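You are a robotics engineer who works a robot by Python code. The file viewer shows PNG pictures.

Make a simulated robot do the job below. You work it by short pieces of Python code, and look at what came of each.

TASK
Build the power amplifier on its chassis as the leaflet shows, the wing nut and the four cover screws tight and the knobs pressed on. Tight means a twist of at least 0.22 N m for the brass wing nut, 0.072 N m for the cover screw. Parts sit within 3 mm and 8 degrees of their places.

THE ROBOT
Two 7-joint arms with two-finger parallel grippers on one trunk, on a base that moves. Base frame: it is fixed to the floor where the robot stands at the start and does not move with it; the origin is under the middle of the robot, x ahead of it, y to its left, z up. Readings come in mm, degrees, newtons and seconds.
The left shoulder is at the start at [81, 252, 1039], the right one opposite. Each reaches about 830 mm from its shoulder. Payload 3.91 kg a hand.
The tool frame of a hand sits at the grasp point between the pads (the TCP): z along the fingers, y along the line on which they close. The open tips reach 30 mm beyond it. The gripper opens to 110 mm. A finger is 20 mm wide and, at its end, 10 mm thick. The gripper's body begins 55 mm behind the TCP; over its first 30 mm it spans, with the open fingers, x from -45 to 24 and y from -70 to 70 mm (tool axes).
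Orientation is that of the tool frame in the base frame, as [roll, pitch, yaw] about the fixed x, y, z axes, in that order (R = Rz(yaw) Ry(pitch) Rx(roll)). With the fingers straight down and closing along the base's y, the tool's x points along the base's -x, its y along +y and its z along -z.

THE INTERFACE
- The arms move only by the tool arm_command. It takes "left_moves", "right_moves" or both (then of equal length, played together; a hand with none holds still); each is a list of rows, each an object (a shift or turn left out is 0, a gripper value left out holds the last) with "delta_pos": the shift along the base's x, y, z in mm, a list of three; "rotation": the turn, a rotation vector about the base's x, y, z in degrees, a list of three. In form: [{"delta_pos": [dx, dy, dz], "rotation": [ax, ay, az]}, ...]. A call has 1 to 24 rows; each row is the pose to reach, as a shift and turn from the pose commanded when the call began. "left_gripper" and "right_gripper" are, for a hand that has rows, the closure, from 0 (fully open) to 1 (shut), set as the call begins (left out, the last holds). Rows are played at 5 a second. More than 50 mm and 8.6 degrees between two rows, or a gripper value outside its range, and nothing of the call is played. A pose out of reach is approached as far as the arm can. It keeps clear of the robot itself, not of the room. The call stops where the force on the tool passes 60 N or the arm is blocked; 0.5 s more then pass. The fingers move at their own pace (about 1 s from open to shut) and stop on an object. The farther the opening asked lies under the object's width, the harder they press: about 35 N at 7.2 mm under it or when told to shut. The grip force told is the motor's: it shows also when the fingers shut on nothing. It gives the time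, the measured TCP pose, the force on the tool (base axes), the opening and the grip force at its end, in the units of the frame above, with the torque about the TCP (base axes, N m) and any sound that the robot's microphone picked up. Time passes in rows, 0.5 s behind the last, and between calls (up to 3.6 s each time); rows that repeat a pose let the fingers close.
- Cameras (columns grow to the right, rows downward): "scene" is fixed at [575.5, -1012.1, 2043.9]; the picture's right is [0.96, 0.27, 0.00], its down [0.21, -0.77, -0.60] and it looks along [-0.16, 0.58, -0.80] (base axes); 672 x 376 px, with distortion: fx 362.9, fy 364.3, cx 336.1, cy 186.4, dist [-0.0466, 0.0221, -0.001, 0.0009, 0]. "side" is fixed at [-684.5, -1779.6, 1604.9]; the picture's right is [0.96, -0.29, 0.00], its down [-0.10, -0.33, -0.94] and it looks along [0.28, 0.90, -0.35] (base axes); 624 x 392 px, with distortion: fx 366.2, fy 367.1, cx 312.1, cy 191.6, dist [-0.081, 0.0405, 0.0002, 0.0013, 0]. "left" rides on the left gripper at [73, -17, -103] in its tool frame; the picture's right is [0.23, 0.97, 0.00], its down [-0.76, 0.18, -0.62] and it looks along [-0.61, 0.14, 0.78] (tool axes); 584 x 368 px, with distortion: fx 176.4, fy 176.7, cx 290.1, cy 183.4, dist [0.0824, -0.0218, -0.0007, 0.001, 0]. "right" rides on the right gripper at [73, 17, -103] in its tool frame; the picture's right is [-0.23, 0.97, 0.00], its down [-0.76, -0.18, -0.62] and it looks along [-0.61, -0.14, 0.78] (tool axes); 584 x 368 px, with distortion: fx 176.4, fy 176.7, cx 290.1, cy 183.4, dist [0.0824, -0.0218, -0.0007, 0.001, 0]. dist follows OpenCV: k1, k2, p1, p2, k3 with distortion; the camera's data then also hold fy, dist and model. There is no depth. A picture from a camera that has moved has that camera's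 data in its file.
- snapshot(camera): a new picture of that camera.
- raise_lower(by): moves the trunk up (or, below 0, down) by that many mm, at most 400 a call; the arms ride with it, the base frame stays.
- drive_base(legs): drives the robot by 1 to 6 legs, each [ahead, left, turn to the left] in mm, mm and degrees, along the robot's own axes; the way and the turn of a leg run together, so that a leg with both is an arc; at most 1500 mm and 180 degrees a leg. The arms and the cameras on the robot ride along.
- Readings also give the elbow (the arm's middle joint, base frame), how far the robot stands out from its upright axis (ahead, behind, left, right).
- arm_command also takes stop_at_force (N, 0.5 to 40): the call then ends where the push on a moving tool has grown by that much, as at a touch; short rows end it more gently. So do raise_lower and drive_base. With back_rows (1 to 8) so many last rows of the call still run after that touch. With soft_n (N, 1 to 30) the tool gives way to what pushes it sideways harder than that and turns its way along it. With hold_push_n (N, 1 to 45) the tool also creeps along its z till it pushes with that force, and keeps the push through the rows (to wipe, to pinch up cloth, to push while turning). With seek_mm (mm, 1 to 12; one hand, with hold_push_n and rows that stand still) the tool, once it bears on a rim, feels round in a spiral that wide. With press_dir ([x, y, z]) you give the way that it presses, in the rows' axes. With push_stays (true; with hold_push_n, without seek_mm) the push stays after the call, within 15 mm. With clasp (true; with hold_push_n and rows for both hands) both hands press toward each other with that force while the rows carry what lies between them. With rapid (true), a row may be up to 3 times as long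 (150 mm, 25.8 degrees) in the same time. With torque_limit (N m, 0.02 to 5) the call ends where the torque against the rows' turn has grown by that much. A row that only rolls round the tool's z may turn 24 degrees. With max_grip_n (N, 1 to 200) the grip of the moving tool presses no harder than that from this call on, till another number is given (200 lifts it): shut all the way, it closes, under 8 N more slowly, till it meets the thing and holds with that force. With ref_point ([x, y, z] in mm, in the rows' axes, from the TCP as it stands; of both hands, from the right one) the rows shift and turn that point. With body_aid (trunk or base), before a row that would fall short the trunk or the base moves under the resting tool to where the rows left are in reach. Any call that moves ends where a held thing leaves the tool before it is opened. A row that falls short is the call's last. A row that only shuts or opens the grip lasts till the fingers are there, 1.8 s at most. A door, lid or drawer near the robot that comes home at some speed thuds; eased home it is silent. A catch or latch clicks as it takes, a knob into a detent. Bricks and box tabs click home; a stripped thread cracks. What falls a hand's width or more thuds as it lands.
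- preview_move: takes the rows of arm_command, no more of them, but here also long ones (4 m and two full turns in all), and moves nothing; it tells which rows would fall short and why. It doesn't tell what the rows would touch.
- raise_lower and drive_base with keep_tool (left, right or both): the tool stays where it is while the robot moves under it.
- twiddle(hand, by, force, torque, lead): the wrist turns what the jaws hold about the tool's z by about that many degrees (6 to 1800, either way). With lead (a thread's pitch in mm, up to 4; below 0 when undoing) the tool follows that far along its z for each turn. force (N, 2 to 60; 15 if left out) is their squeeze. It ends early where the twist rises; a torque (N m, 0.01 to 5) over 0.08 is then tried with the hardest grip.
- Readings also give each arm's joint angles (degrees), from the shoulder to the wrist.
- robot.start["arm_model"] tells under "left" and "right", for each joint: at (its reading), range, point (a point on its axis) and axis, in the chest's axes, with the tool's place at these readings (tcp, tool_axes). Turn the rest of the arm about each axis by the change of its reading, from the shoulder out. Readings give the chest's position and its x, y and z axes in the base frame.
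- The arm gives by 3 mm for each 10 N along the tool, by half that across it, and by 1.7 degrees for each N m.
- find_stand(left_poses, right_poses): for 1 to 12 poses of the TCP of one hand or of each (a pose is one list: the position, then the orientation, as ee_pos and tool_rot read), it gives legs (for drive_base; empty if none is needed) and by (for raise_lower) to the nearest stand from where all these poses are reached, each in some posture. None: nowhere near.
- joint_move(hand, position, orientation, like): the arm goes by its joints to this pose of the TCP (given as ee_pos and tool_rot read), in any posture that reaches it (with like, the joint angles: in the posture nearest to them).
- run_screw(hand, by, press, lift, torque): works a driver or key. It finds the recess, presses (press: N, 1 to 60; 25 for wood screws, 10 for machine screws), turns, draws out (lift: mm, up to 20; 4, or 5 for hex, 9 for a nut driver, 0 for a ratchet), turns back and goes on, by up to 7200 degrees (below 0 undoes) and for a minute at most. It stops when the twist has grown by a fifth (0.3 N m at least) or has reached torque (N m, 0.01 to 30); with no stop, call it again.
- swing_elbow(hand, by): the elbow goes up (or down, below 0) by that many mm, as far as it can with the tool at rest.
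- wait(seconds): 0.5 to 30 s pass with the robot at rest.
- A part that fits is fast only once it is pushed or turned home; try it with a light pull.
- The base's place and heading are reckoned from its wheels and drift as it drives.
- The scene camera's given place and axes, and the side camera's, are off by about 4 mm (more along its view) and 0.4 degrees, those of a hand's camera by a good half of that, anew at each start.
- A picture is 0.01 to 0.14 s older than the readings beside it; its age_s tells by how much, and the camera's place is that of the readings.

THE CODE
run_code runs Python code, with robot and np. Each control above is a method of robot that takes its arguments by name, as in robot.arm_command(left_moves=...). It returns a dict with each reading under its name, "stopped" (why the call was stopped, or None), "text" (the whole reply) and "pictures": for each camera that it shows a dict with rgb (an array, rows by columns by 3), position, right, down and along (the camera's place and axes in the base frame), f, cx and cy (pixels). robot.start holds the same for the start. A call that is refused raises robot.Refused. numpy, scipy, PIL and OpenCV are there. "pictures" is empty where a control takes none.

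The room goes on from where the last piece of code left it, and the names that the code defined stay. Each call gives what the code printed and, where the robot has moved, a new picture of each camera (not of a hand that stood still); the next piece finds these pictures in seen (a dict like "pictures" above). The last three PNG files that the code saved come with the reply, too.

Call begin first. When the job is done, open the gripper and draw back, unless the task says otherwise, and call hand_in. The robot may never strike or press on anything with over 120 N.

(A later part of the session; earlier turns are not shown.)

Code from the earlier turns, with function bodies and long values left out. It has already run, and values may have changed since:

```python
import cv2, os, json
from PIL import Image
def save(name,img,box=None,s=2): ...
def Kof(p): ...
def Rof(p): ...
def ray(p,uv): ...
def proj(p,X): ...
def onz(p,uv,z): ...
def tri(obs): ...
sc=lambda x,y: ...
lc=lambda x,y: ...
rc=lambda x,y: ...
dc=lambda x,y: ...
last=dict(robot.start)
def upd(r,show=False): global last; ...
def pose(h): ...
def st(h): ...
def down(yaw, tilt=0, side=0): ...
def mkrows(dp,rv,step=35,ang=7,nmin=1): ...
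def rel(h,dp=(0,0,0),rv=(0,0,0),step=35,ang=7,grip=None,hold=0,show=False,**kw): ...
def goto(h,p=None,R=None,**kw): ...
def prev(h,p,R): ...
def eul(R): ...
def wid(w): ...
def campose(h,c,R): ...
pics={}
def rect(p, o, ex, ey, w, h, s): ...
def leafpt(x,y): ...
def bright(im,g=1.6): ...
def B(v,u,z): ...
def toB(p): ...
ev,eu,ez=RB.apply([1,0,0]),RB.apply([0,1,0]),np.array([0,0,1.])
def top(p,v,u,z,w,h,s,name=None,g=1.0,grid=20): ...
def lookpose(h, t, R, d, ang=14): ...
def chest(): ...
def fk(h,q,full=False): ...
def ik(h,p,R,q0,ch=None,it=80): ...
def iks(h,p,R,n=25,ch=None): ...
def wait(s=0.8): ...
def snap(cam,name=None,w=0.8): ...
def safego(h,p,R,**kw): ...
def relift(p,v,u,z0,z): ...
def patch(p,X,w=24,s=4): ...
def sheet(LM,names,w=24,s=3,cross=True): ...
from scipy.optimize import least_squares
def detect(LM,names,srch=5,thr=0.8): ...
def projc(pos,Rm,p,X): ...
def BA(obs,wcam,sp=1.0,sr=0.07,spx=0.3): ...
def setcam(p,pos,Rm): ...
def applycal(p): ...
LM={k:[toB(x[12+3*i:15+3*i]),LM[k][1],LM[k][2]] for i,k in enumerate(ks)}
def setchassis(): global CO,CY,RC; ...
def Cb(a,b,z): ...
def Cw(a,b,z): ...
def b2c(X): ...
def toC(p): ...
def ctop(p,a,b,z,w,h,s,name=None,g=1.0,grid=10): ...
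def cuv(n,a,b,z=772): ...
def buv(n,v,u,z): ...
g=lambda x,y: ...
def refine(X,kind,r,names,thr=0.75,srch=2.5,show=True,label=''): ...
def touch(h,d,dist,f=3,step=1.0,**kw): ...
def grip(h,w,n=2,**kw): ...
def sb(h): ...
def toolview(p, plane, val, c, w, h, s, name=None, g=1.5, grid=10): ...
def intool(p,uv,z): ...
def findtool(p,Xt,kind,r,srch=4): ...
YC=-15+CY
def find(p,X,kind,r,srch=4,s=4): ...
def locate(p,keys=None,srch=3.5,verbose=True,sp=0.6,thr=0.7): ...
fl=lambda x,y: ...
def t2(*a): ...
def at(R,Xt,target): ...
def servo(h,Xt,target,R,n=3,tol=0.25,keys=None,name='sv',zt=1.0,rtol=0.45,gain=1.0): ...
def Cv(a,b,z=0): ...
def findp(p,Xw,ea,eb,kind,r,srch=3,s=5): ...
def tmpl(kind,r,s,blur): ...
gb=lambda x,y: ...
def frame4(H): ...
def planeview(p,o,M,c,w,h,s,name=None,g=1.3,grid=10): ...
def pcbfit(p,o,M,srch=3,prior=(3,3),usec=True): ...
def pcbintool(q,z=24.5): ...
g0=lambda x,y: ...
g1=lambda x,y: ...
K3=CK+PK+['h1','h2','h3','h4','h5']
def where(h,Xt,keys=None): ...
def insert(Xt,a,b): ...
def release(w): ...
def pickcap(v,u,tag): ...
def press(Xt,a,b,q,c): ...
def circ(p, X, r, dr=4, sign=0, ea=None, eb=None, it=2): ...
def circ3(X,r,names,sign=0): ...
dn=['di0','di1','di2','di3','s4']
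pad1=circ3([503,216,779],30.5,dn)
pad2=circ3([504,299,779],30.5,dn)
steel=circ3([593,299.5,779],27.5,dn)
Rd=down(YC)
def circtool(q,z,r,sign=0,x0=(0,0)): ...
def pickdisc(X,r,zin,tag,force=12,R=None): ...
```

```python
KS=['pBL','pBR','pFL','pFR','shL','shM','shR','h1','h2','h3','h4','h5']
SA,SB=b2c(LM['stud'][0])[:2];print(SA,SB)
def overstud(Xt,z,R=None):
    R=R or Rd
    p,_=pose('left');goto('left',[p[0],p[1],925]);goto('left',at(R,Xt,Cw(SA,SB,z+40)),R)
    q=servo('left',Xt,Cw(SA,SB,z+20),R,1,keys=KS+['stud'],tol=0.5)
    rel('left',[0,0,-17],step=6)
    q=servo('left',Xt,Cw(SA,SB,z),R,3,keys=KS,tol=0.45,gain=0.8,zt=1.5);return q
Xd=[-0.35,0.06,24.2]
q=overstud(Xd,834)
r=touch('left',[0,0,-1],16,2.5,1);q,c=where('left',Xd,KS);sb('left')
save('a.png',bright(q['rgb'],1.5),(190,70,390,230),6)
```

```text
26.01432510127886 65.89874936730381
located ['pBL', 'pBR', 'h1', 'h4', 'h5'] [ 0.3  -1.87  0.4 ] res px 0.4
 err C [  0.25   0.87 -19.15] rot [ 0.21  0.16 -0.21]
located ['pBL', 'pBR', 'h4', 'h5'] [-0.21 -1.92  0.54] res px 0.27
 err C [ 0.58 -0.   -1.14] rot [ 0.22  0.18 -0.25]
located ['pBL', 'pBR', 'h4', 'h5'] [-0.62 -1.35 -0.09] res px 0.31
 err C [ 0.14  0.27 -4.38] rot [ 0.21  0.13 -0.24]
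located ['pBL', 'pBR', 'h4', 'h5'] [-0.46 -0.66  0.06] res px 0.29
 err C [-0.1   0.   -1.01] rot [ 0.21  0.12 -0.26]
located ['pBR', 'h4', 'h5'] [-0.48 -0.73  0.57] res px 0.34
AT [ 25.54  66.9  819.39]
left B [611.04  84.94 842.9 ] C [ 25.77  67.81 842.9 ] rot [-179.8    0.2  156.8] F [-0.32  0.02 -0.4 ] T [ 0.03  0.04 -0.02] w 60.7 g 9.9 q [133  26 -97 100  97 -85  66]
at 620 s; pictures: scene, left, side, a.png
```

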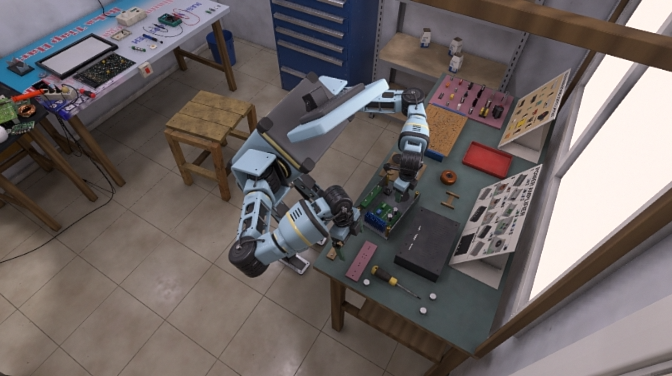

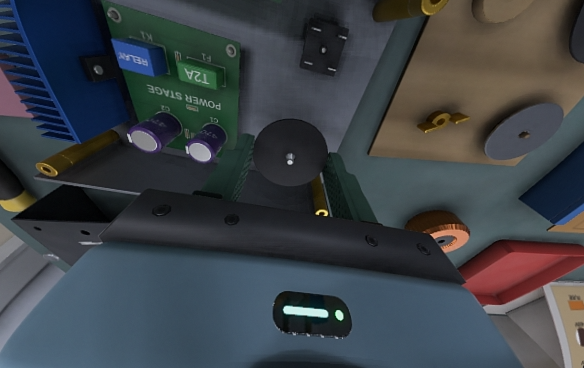

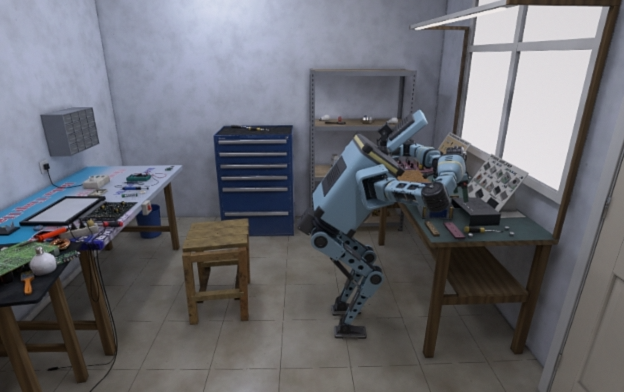

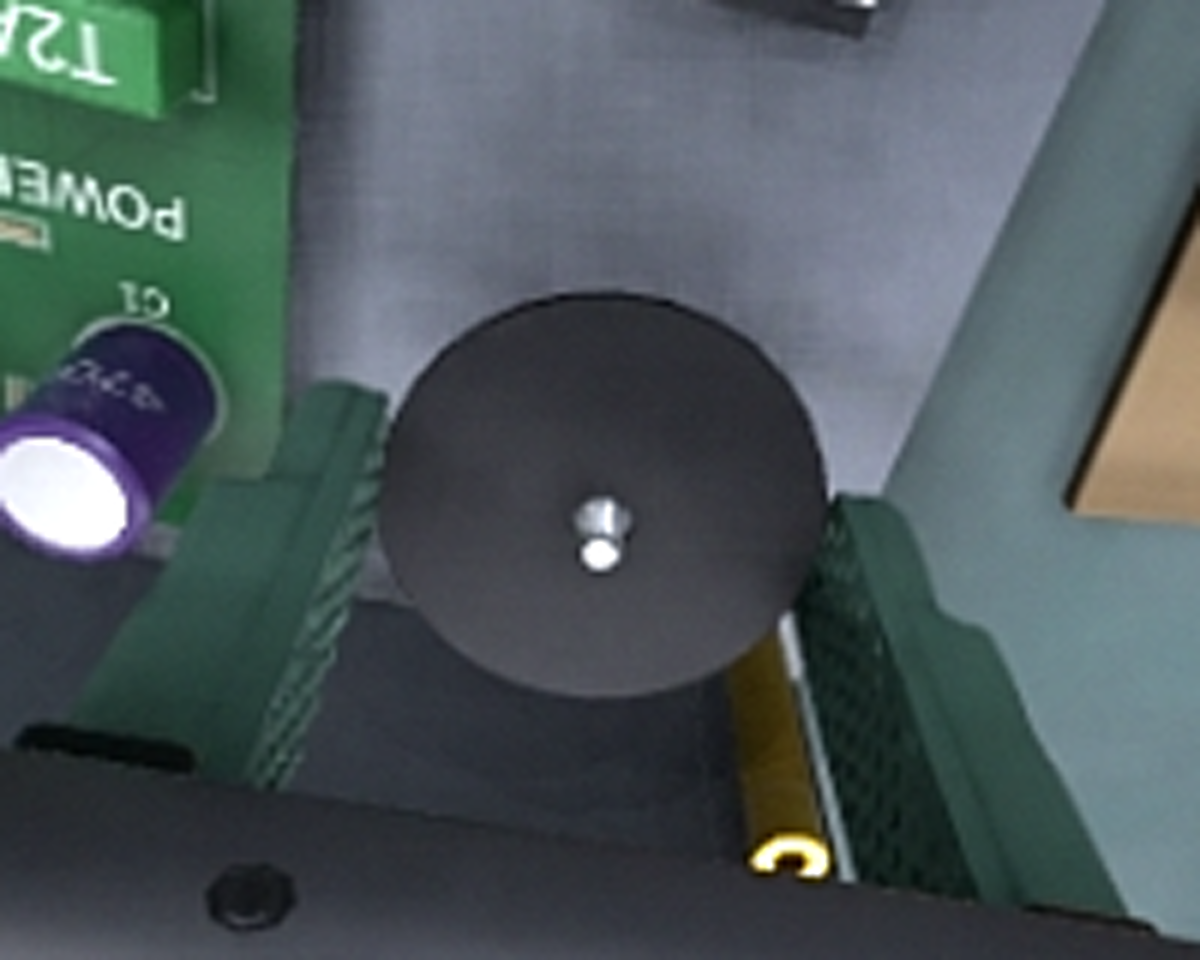

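```python
rel('left',Cv(0.3,-0.6,0))
r=rel('left',[0,0,-38],step=2.5,stop_at_force=3);sb('left');q,c=where('left',Xd,KS)
if not r['stopped']:
    r=touch('left',[0,0,-1],10,3,0.8);sb('left');q,c=where('left',Xd,KS)
if c[2]<778:
    rel('left',[0,0,0.7]);grip('left',68,4);rel('left',[0,0,70],step=10);rel('left',[0,0,40])
    q=snap('left','v5');locate(q,KS+['stud']);f=circ(q,Cw(SA,SB,770.8),31);print(toC(f[0]),f[1:]);ctop(q,SA,SB,770.8,110,110,7,'a.png',1.5)
```

```text
left B [612.15  83.89 806.7 ] C [ 27.02  66.93 806.7 ] rot [-179.8    0.2  156.8] F [-0.02 -0.32  0.1 ] T [-0.   -0.03 -0.02] w 60.7 g 10.1 q [ 132   25 -100  100   94  -81   66]
no landmarks
AT [ 27.35  66.62 781.92]
STOPPED: stopped in row 12 (left hand): the force on the tool changed by as much as was asked; the commanded pose now lies on the row's line, as far along as the tool got
left B [610.66  82.87 799.1 ] C [ 25.7  65.7 799.1] rot [-179.9    0.2  156.8] F [0.19 0.46 0.6 ] T [0.04 0.01 0.  ] w 60.7 g 10.0 q [ 131   25 -100  100   94  -81   66]
no landmarks
AT [ 26.56  66.06 774.9 ]
located ['pBL', 'pBR', 'h1', 'h4', 'h5', 'stud'] [-0.48 -1.65  0.32] res px 0.38
[ 26.95  65.37 770.8 ] (np.float64(31.027274845423165), 117)
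at 633 s; pictures: scene, left, side, a.png
```

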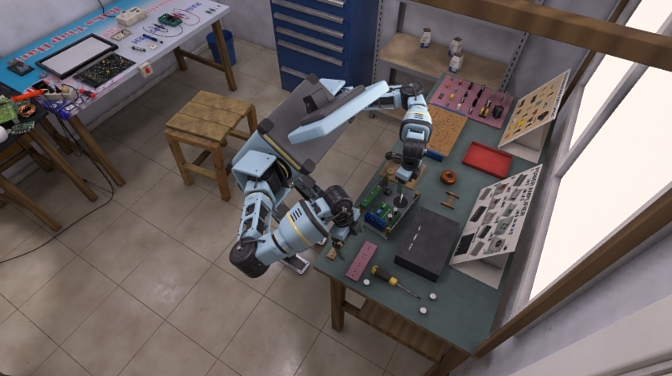

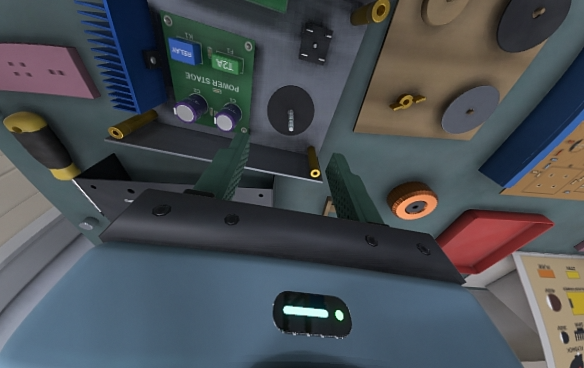

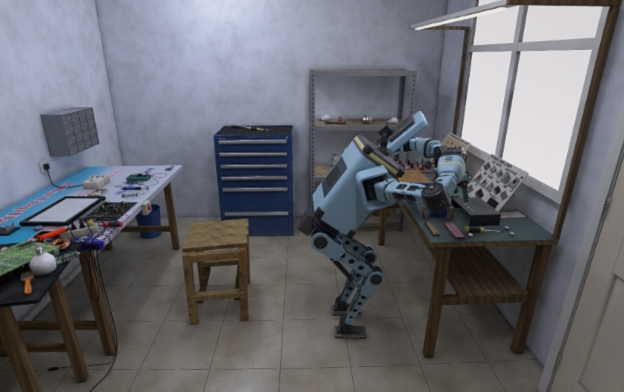

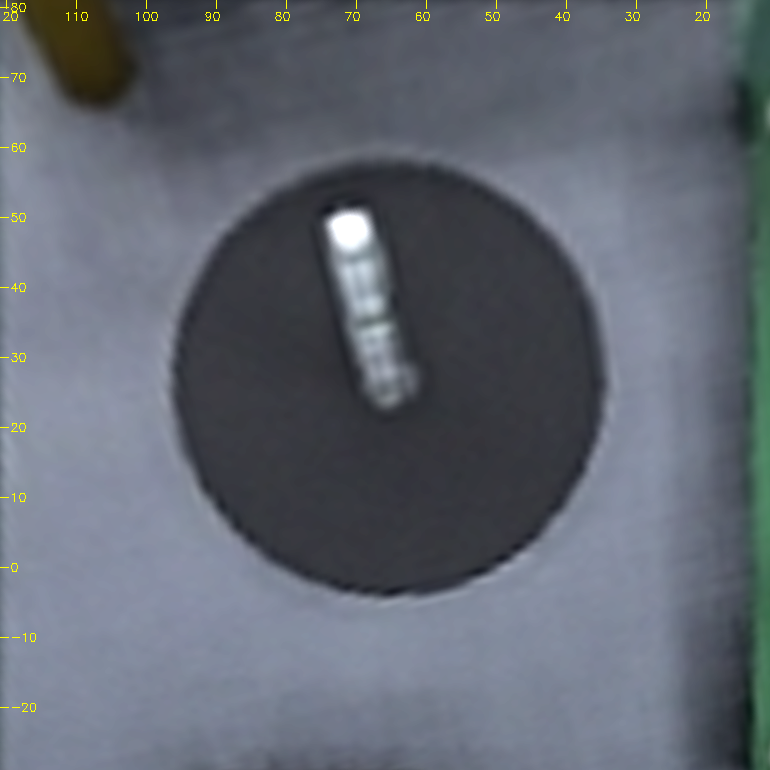

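```python
goto('left',B(680,220,930),Rd,grip=0);goto('left',B(745.8,307.8,870),Rd);q=snap('left','to0')
goto('left',B(745.8,307.8,840),Rd);q=snap('left','to1');z=toB(q['pt'])[2]-792.5;print(findtool(q,[0,0,z],'dark',4),toB(q['pt']))
toolview(q,'z',z-2,(0,5),100,100,8,'a.png',1.3);toolview(q,'x',0,(0,55),110,90,8,'b.png',1.3);
```

```text
(array([ 1.55,  1.88, 47.14]), 0.9654611349105835) [745.75 307.77 839.64]
at 638 s; pictures: scene, left, side, a.png, b.png
```

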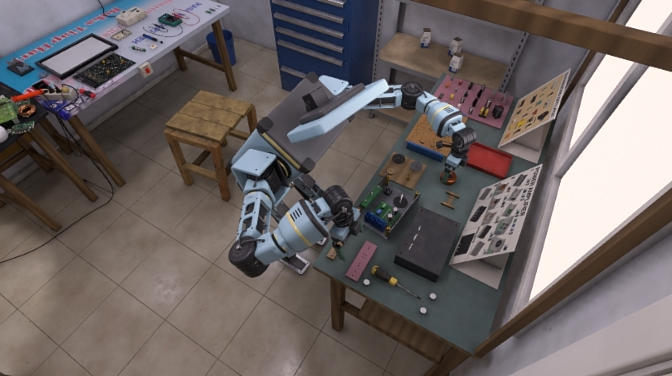

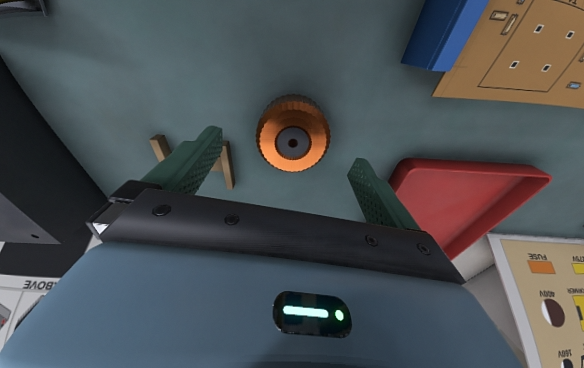

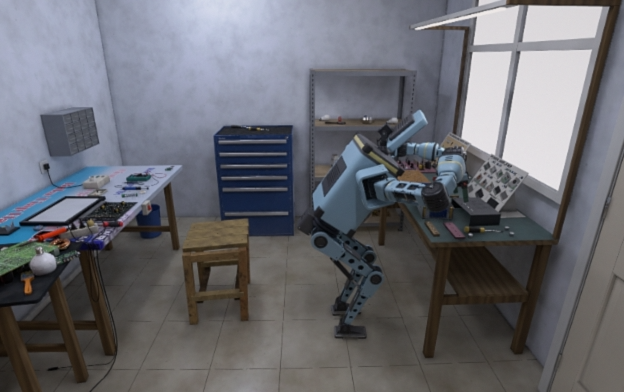

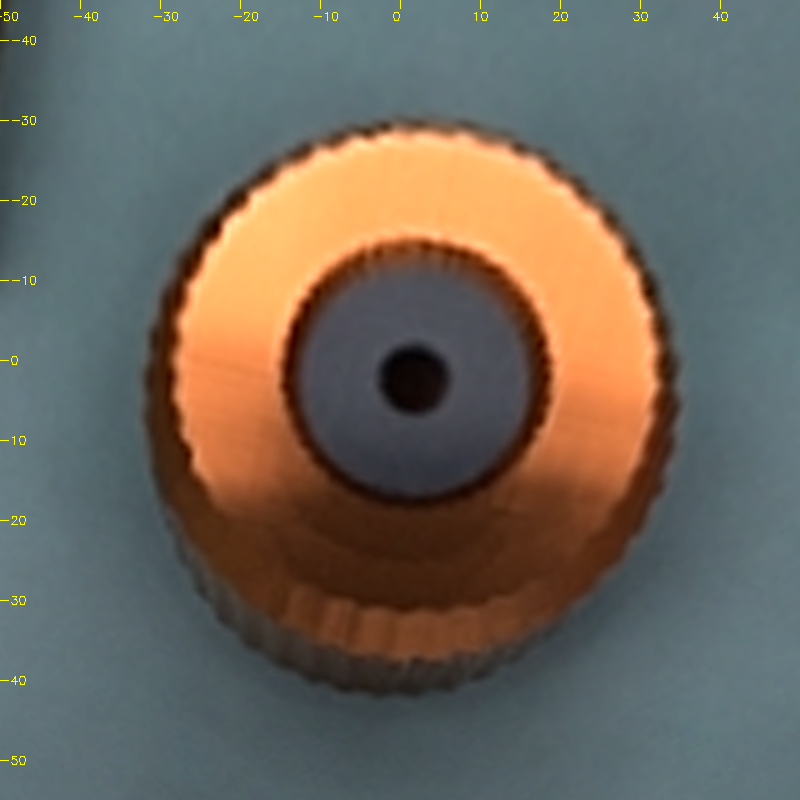

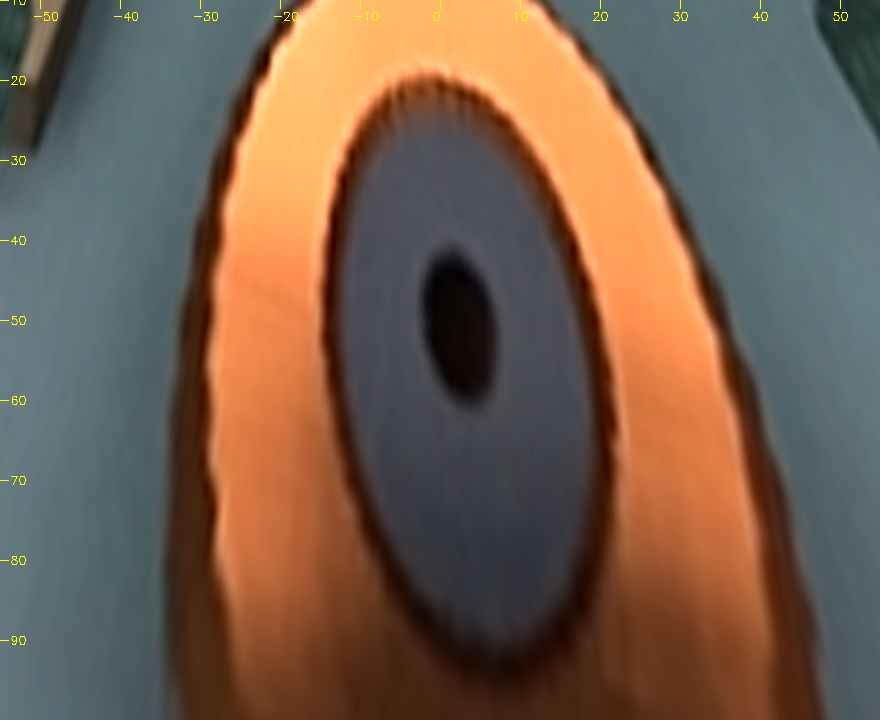

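```python
rel('left',q['Rt'].apply([1.55,1.88,0])+[0,0,-12],step=5,grip=wid(84),hold=3)
q=snap('left','to2');z=toB(q['pt'])[2]-792.5;f=findtool(q,[0,0,z],'dark',4.3);print(f)
r=rel('left',q['Rt'].apply([f[0][0],f[0][1],0])+[0,0,797.5-toB(q['pt'])[2]],step=3,stop_at_force=4);sb('left')
grip('left',0,4,max_grip_n=200);qa=snap('left','to3');z=toB(qa['pt'])[2]-792.5;sb('left');print(findtool(qa,[0,0,z],'dark',4.3))
rel('left',[0,0,50],step=6);q=snap('left','to4');f=findtool(q,[0,0,z],'dark',4.3);print(f);sb('left');Xtor=f[0]
Image.fromarray(np.hstack([toolview(x_,'z',z,(0,5),90,100,7,None,1.3,10) for x_ in(qa,q)])).save('a.png')
```

```text
(array([ 0.31,  0.19, 35.59]), 0.9890097379684448)
left B [745.53 310.54 797.6 ] C [126.07 310.54 797.6 ] rot [-180.     0.2  156.3] F [-0.18  0.68 -0.5 ] T [-0.01  0.01 -0.02] w 83.6 g 0.0 q [125  38 -96  69  92 -85  21]
left B [745.56 310.03 797.6 ] C [126.18 310.05 797.6 ] rot [-180.     0.2  156.3] F [ 0.32 -0.43 -0.6 ] T [-0.04  0.07  0.03] w 69.6 g 35.0 q [125  38 -96  69  92 -85  21]
(array([-0.12,  0.13,  5.59]), 0.9807915687561035)
(array([-0.13,  0.11,  5.59]), 0.976542592048645)
left B [744.87 311.09 847.7 ] C [125.34 310.99 847.7 ] rot [-180.     0.2  156.3] F [-1.04  0.03 -5.9 ] T [-0.05 -0.   -0.03] w 69.6 g 35.4 q [130  39 -95  69  94 -90  21]
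at 648 s; pictures: scene, left, side, a.png
```

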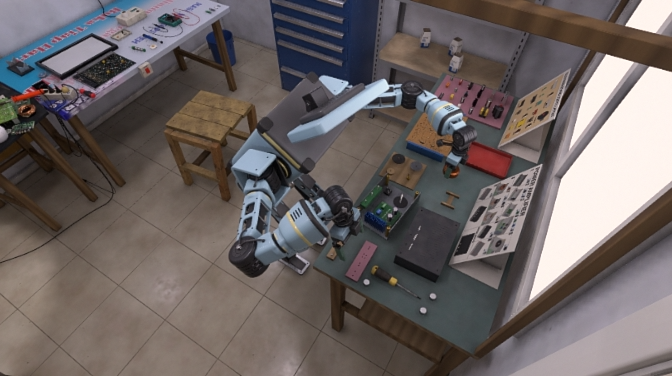

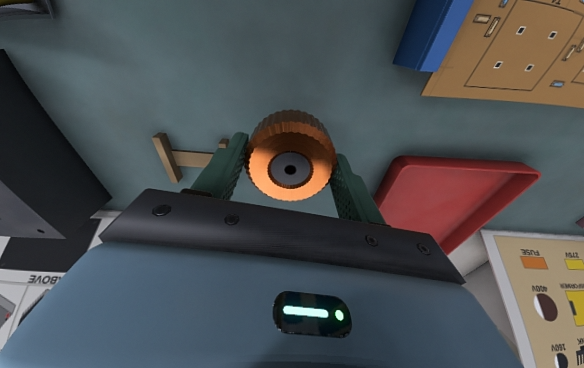

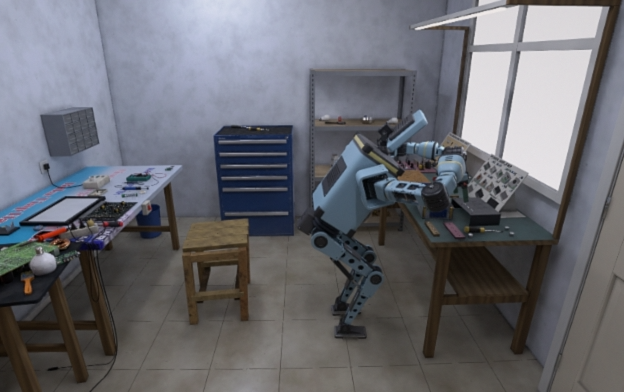

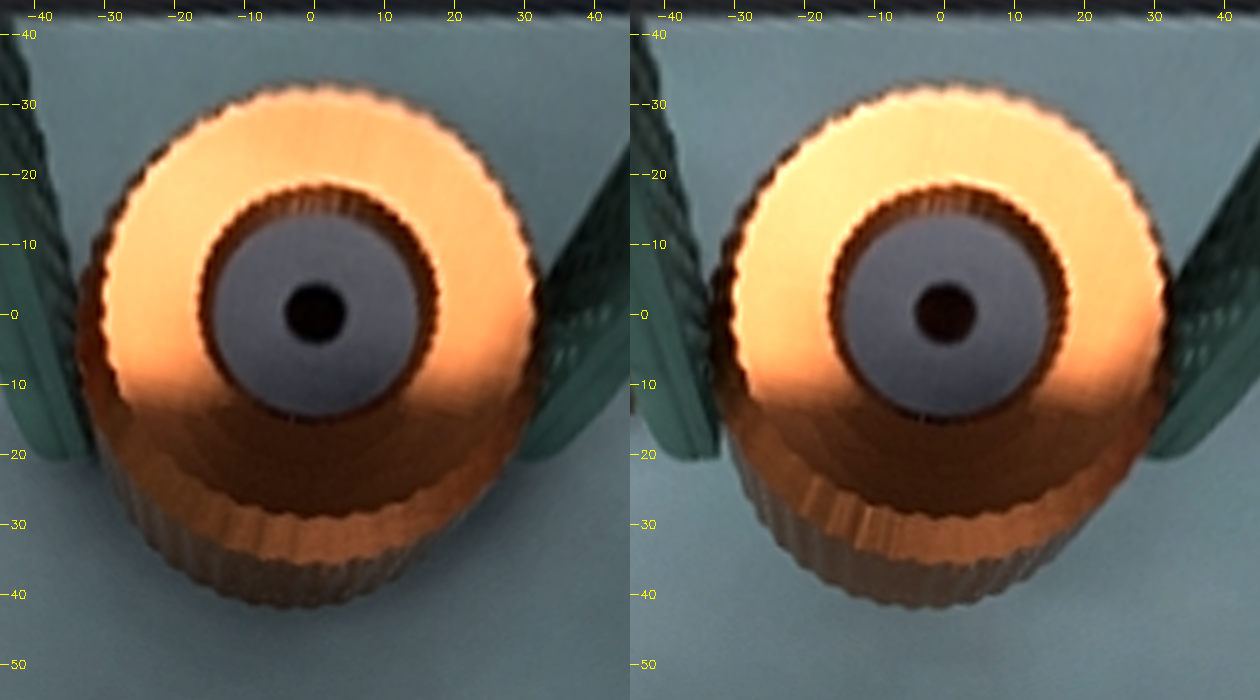

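```python
LM.pop('tor');Xt=[-0.1,0.1,38.0]
q=overstud(Xt,834)
r=touch('left',[0,0,-1],18,4,1);q,c=where('left',Xt,KS);sb('left')
if not r['stopped']:
    rel('left',Cv(SA-c[0],SB-c[1],0)*0.7)
    r=rel('left',[0,0,776-c[2]],step=2.5,stop_at_force=5);sb('left')
    if not r['stopped']: r=touch('left',[0,0,-1],12,7,0.8)
    q,c=where('left',Xt,KS);sb('left')
save('a.png',bright(q['rgb'],1.5),(190,70,390,230),6)
```

```text
located ['pBR', 'h4', 'h5'] [-0.85 -1.05  1.58] res px 0.25
 err C [  0.11   0.45 -21.68] rot [ 0.16 -0.15 -0.14]
located ['pBR', 'h4', 'h5'] [-0.62 -0.47  0.75] res px 0.16
 err C [0.39 0.2  0.45] rot [ 0.16 -0.18 -0.13]
located ['pBR', 'h4', 'h5'] [-0.19  0.09  0.05] res px 0.2
 err C [ 0.28 -0.36 -2.85] rot [ 0.14 -0.21 -0.13]
located ['pBL', 'pBR', 'h4', 'h5'] [-0.28 -1.2   0.44] res px 0.48
 err C [ 0.44  0.55 -0.74] rot [ 0.16 -0.19 -0.17]
located ['pBL', 'pBR', 'h4', 'h5'] [-0.53 -0.43  0.04] res px 0.35
 err C [ 0.65 -0.18  0.31] rot [ 0.15 -0.18 -0.18]
located ['pBL', 'pBR', 'h4', 'h5'] [-1.09 -0.96 -0.26] res px 0.47
 err C [ 0.01  0.06 -0.13] rot [ 0.12 -0.2  -0.17]
located ['pBL', 'pBR', 'h4', 'h5'] [-0.05 -1.5  -0.04] res px 0.34
AT [ 27.02  65.49 815.57]
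left B [611.95  83.84 853.4 ] C [ 26.84  66.85 853.4 ] rot [-179.8   -0.1  156.7] F [-1.02 -0.07 -5.1 ] T [0.03 0.02 0.01] w 69.6 g 35.4 q [134  26 -95 100  98 -87  65]
left B [610.82  83.43 814.3 ] C [ 25.78  66.28 814.3 ] rot [-179.8   -0.1  156.7] F [ 0.07  0.12 -5.  ] T [ 0.01 -0.03  0.  ] w 69.6 g 35.4 q [130  26 -97 100  94 -84  66]
STOPPED: stopped in row 11 (left hand): the force on the tool changed by as much as was asked; the commanded pose now lies on the row's line, as far along as the tool got
no landmarks
AT [ 26.2   67.53 770.7 ]
left B [611.25  84.9  808.7 ] C [ 26.    67.79 808.7 ] rot [-179.9   -0.1  156.9] F [ 0.79 -0.62 -6.1 ] T [-0.01 -0.    0.  ] w 69.6 g 34.9 q [128  26 -98 100  92 -84  66]
at 672 s; pictures: scene, left, side, a.png
```

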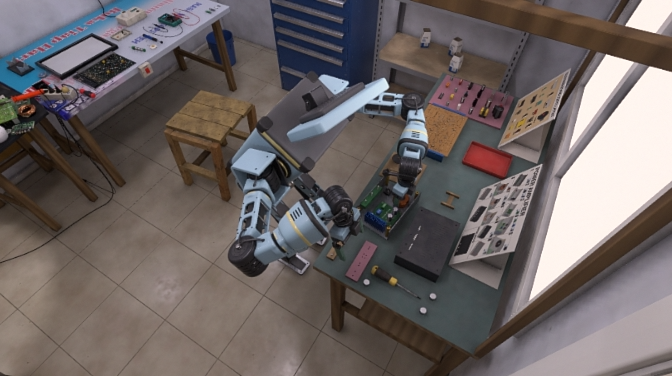

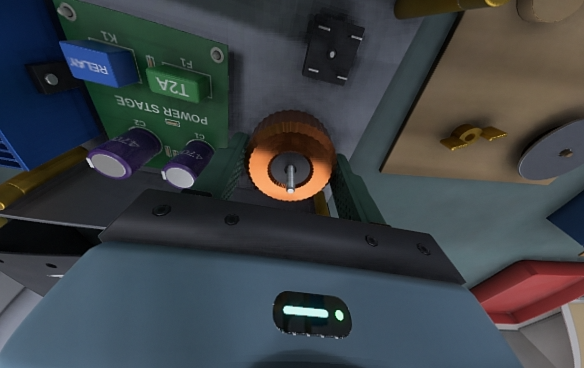

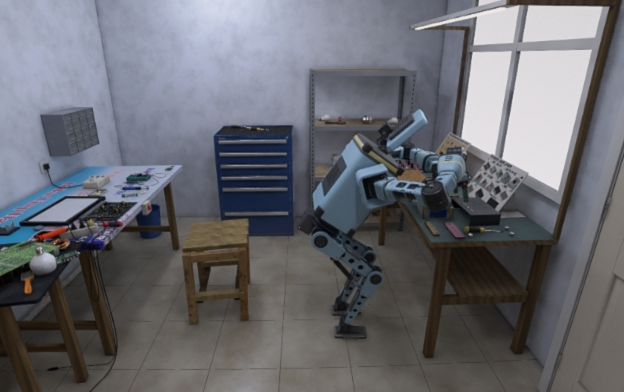

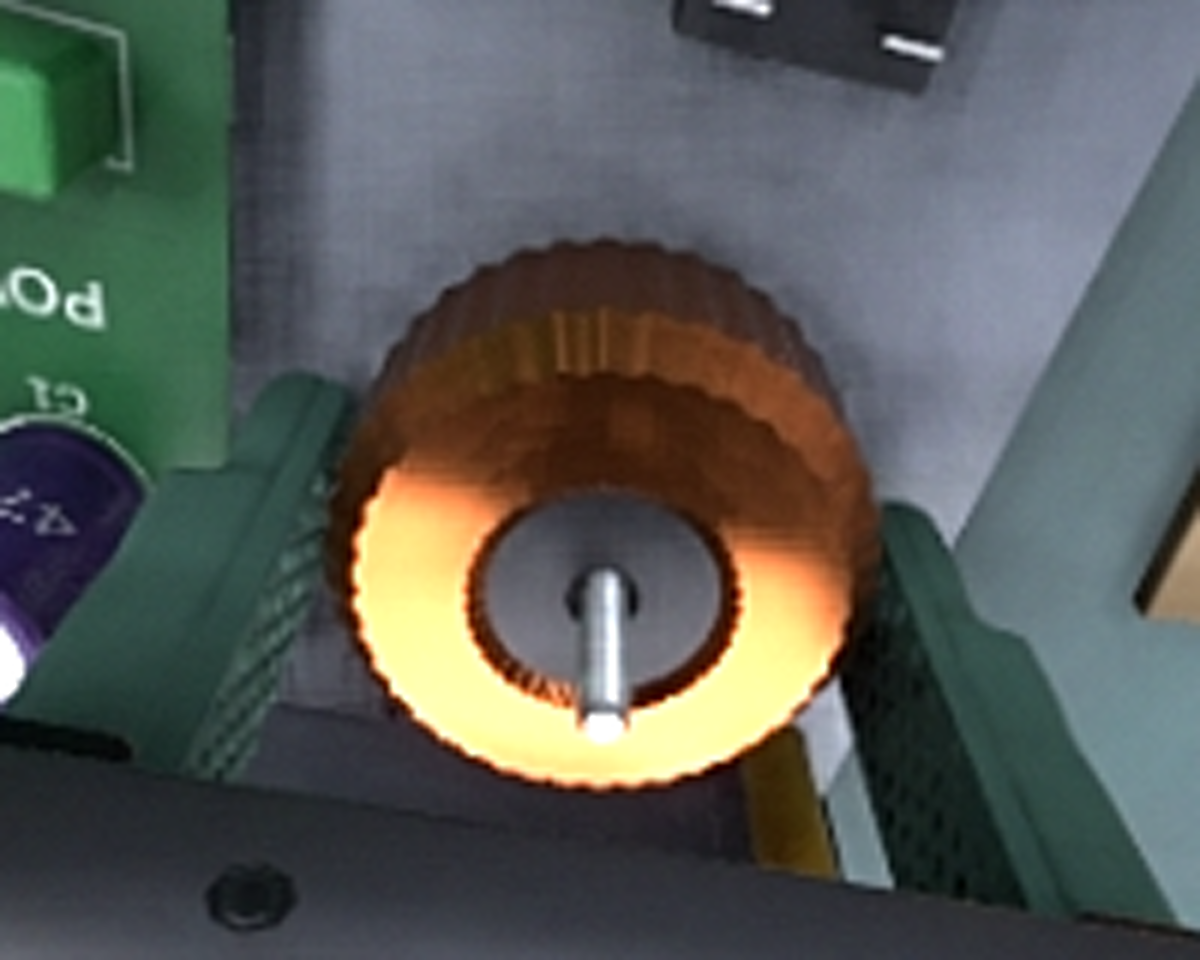

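```python
rel('left',[0,0,-1.5]);sb('left');grip('left',77,3);rel('left',[0,0,60],step=8);rel('left',[0,0,55])
goto('left',B(520,290,915),Rd)
Xd=pickdisc(pad2[0],31,24.8,'p2')
```

```text
left B [611.16  84.87 808.6 ] C [ 25.91  67.75 808.6 ] rot [180.    0.  156.9] F [-1.6   0.19 -1.9 ] T [ 0.   -0.09  0.08] w 69.6 g 34.8 q [128  25 -98 100  92 -84  66]
(array([ 1.99,  0.66, 47.51]), np.float64(30.58), 108) 72.6
(array([-0.94,  0.33, 33.93]), np.float64(30.75), 110)
left B [504.5  300.93 803.2 ] C [-111.    266.03  803.2 ] rot [179.8   0.2 156.5] F [0.52 0.76 0.  ] T [-0.01  0.02  0.  ] w 72.6 g 0.0 q [124  69 -95 130  87 -86  52]
left B [504.6  300.96 803.1 ] C [-110.91  266.07  803.1 ] rot [-179.9   -0.1  156.5] F [ 0.34 -0.12  0.5 ] T [-0.04  0.01  0.  ] w 60.7 g 9.5 q [124  69 -94 130  87 -86  52]
(array([ 0.58,  0.11, 24.3 ]), np.float64(30.75), 97)
(array([ 1.05,  0.07, 24.3 ]), np.float64(31.02), 85)
left B [504.92 300.52 847.4 ] C [-110.53  265.69  847.4 ] rot [-179.9   -0.1  156.5] F [ 1.05 -0.44 -0.2 ] T [ 0.04  0.01 -0.02] w 60.7 g 9.7 q [128  69 -90 130  93 -92  52]
at 692 s; pictures: scene, left, side, a.png
```

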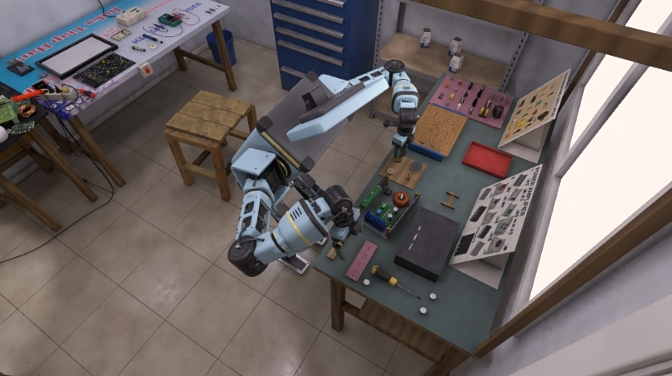

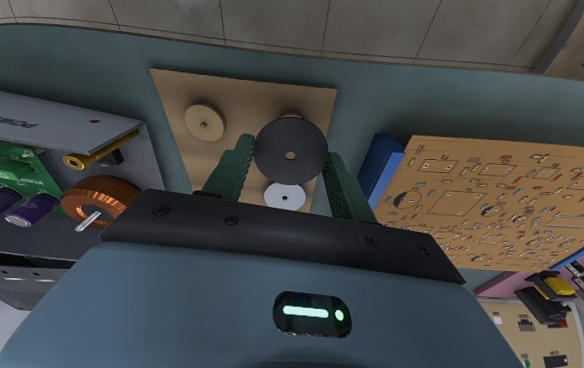

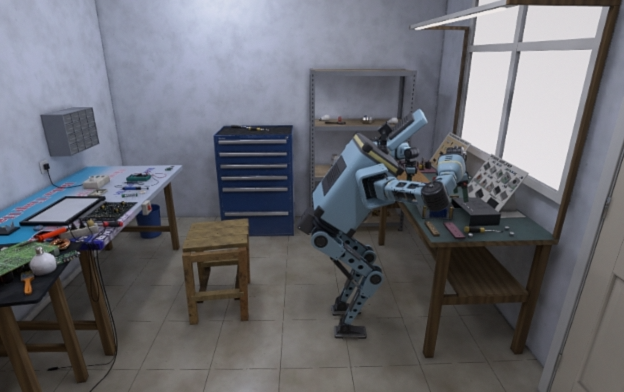

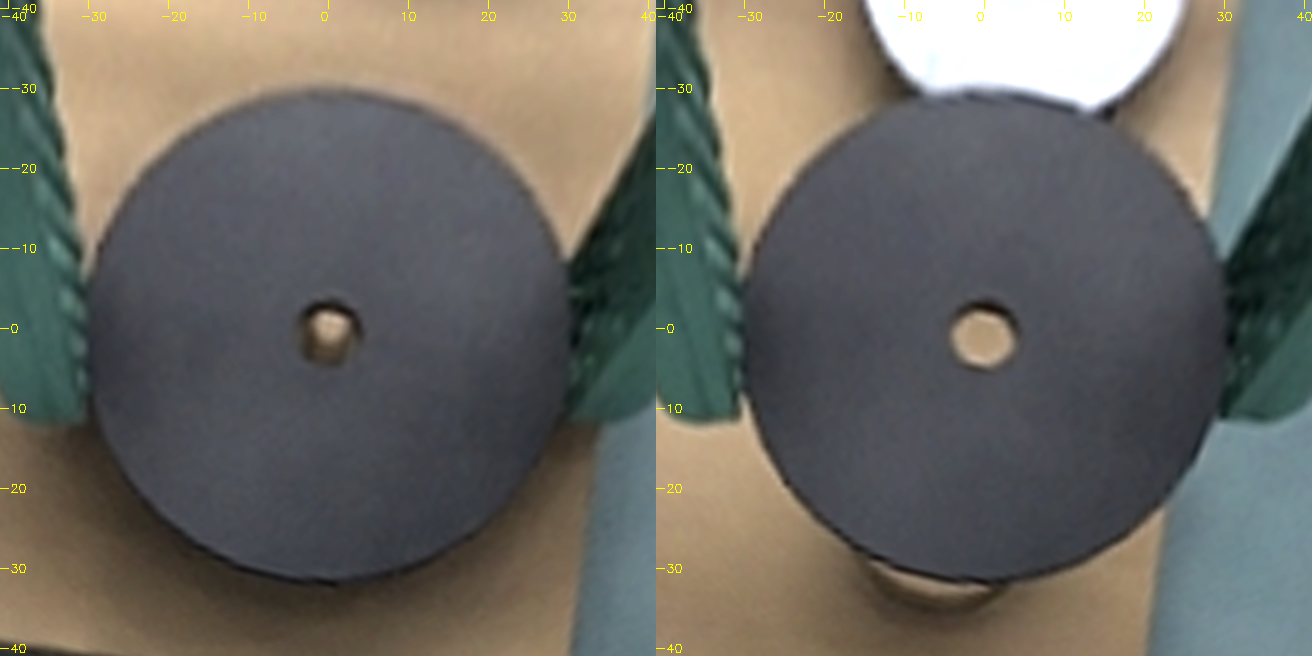

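```python
def laydisc(Xd,r,zmax):
    q=overstud(Xd,834)
    rr=touch('left',[0,0,-1],12,2.5,1);q,c=where('left',Xd,KS)
    if rr['stopped']: return False
    rel('left',Cv(SA-c[0],SB-c[1],0)*0.7)
    rr=touch('left',[0,0,-1],18,2.5,0.8);q,c=where('left',Xd,KS);sb('left')
    save('b.png',bright(q['rgb'],1.5),(190,70,390,230),5)
    if c[2]>zmax: return False
    rel('left',[0,0,0.7]);grip('left',2*r+7,4);rel('left',[0,0,35],step=10);rel('left',[0,0,35]);return True
Xd=[0.85,0.07,24.3]
if laydisc(Xd,31,815):
    q=snap('left','v6');locate(q,KS);f=circ(q,Cw(SA,SB,807),31);print(toC(f[0]),f[1:]);ctop(q,SA,SB,807,110,110,7,'c.png',1.5)
    Xd=pickdisc(steel[0],27.8,24.8,'st',14)
```

```text
located ['pBL', 'pBR', 'h1', 'h4', 'h5'] [-0.6  -1.78  0.48] res px 0.33
 err C [ -0.66   1.05 -19.51] rot [ 0.05 -0.11  0.19]
located ['pBL', 'pBR', 'h4', 'h5'] [ 0.08 -1.35 -0.14] res px 0.35
 err C [-0.26 -0.11  0.25] rot [ 0.07 -0.14  0.17]
located ['pBL', 'pBR', 'h4', 'h5'] [-0.6  -1.84  0.03] res px 0.32
 err C [-0.22 -0.16 -2.63] rot [ 0.05 -0.14  0.16]
located ['pBL', 'pBR', 'h4', 'h5'] [-0.03 -0.91 -0.34] res px 0.38
 err C [ 0.56  0.58 -1.22] rot [ 0.02 -0.13  0.13]
located ['pBL', 'pBR', 'h4', 'h5'] [-1.01 -1.37 -0.5 ] res px 0.33
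 err C [-0.25  0.06 -0.06] rot [ 0.05 -0.11 -0.31]
STOPPED: stopped in row 9 (left hand): the force on the tool changed by as much as was asked; the commanded pose now lies on the row's line, as far along as the tool got
located ['pBL', 'pBR', 'h4', 'h5'] [-0.55 -0.66  0.07] res px 0.36
AT [ 26.57  65.89 826.92]
at 704 s; pictures: scene, left, side
```

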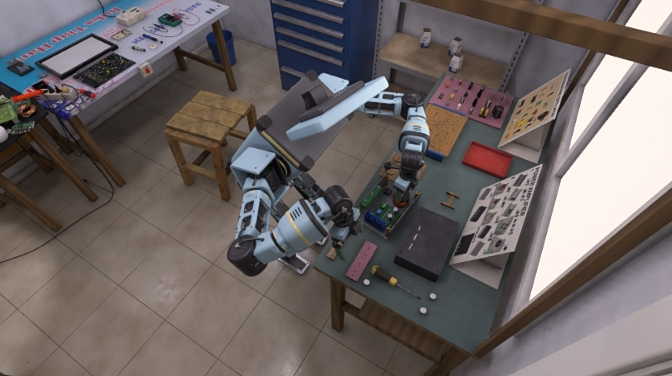

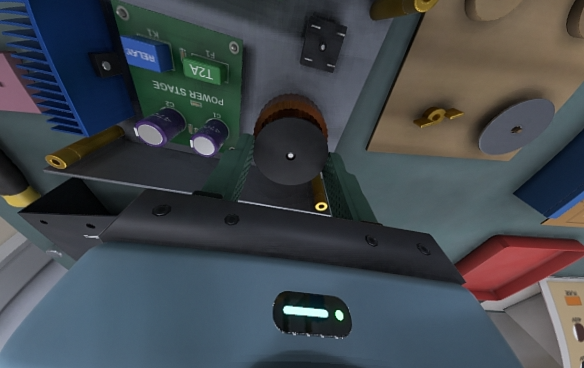

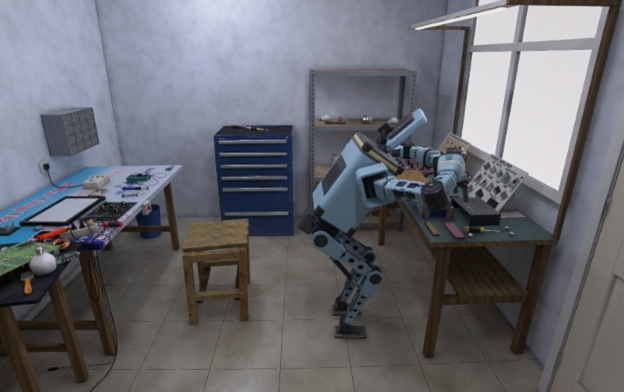

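```python
q=pics['wh'];sb('left');print(circtool(q,24.3,31));toolview(q,'z',24.3,(0,0),30,30,25,'a.png',1.5,5);
```

```text
left B [613.46  83.62 851.  ] C [ 28.36  66.85 851.  ] rot [-180.    -0.1  156.9] F [0.11 0.75 0.  ] T [-0.02  0.04 -0.01] w 60.7 g 10.0 q [127  26 -90  99  93 -91  65]
(array([ 0.9,  0.2, 24.3]), np.float64(30.85), 90)
at 704 s; pictures: a.png
```

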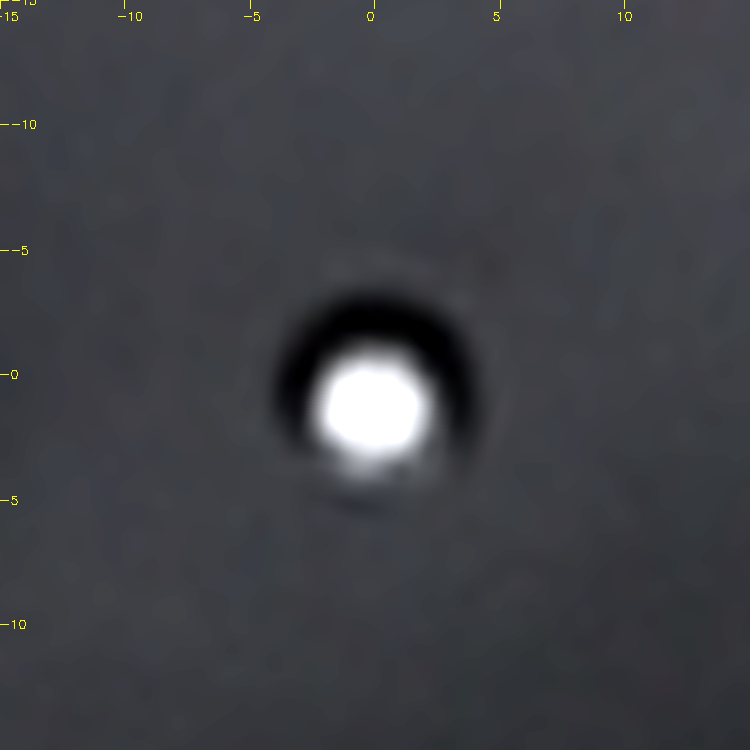

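```python
def finishdisc(Xd,r,zmax):
    rr=touch('left',[0,0,-1],24,3.5,0.8);q,c=where('left',Xd,KS);sb('left')
    save('b.png',bright(q['rgb'],1.5),(190,70,390,230),5)
    if c[2]>zmax: return False
    rel('left',[0,0,0.7]);grip('left',2*r+7,4);rel('left',[0,0,35],step=10);rel('left',[0,0,35]);return True
rel('left',Cv(-0.4,0))
if finishdisc(Xd,31,815):
    q=snap('left','v6');locate(q,KS);f=circ(q,Cw(SA,SB,807),31);print(toC(f[0]),f[1:]);ctop(q,SA,SB,807,110,110,7,'c.png',1.5)
    Xd=pickdisc(steel[0],27.8,24.8,'st',14)
```

```text
STOPPED: stopped in row 24 (left hand): the force on the tool changed by as much as was asked; the commanded pose now lies on the row's line, as far along as the tool got
located ['pBR', 'h4', 'h5'] [-1.43 -0.66  0.09] res px 0.18
AT [ 25.38  66.66 810.77]
left B [612.58  84.22 834.9 ] C [ 27.4   67.31 834.9 ] rot [-179.9   -0.1  157.1] F [-0.81  0.3   0.5 ] T [ 0.01 -0.02 -0.03] w 60.7 g 9.8 q [126  26 -91  99  91 -90  65]
located ['pBL', 'pBR', 'h1', 'h4', 'h5'] [-0.23 -1.16 -0.36] res px 0.37
[ 27.07  66.13 807.  ] (np.float64(31.098001776541672), 56)
(array([ 1.29,  1.5 , 47.35]), np.float64(27.72), 120) 66.5
(array([ 0.27, -0.18, 33.12]), np.float64(27.62), 119)
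left B [594.12 299.16 804.3 ] C [-22.08 277.3  804.3 ] rot [179.8  -0.1 156.8] F [-0.4   0.72  0.7 ] T [-0.01  0.02  0.01] w 66.5 g 0.0 q [122  59 -91 111  87 -87  44]
left B [594.12 299.16 804.2 ] C [-22.08 277.3  804.2 ] rot [179.8  -0.1 156.8] F [ 0.14 -0.9   1.1 ] T [0.02 0.06 0.02] w 55.0 g 11.9 q [122  59 -91 111  87 -87  44]
(array([-0.25,  0.07, 25.5 ]), np.float64(27.81), 120)
(array([-0.03, -0.09, 25.5 ]), np.float64(28.05), 83)
left B [592.7  299.82 848.4 ] C [-23.58 277.74 848.4 ] rot [179.8  -0.1 156.8] F [ 0.3   0.81 -0.1 ] T [ 0.02 -0.   -0.01] w 55.0 g 12.3 q [126  59 -88 111  91 -93  44]
at 729 s; pictures: scene, left, side, b.png, c.png, a.png
```

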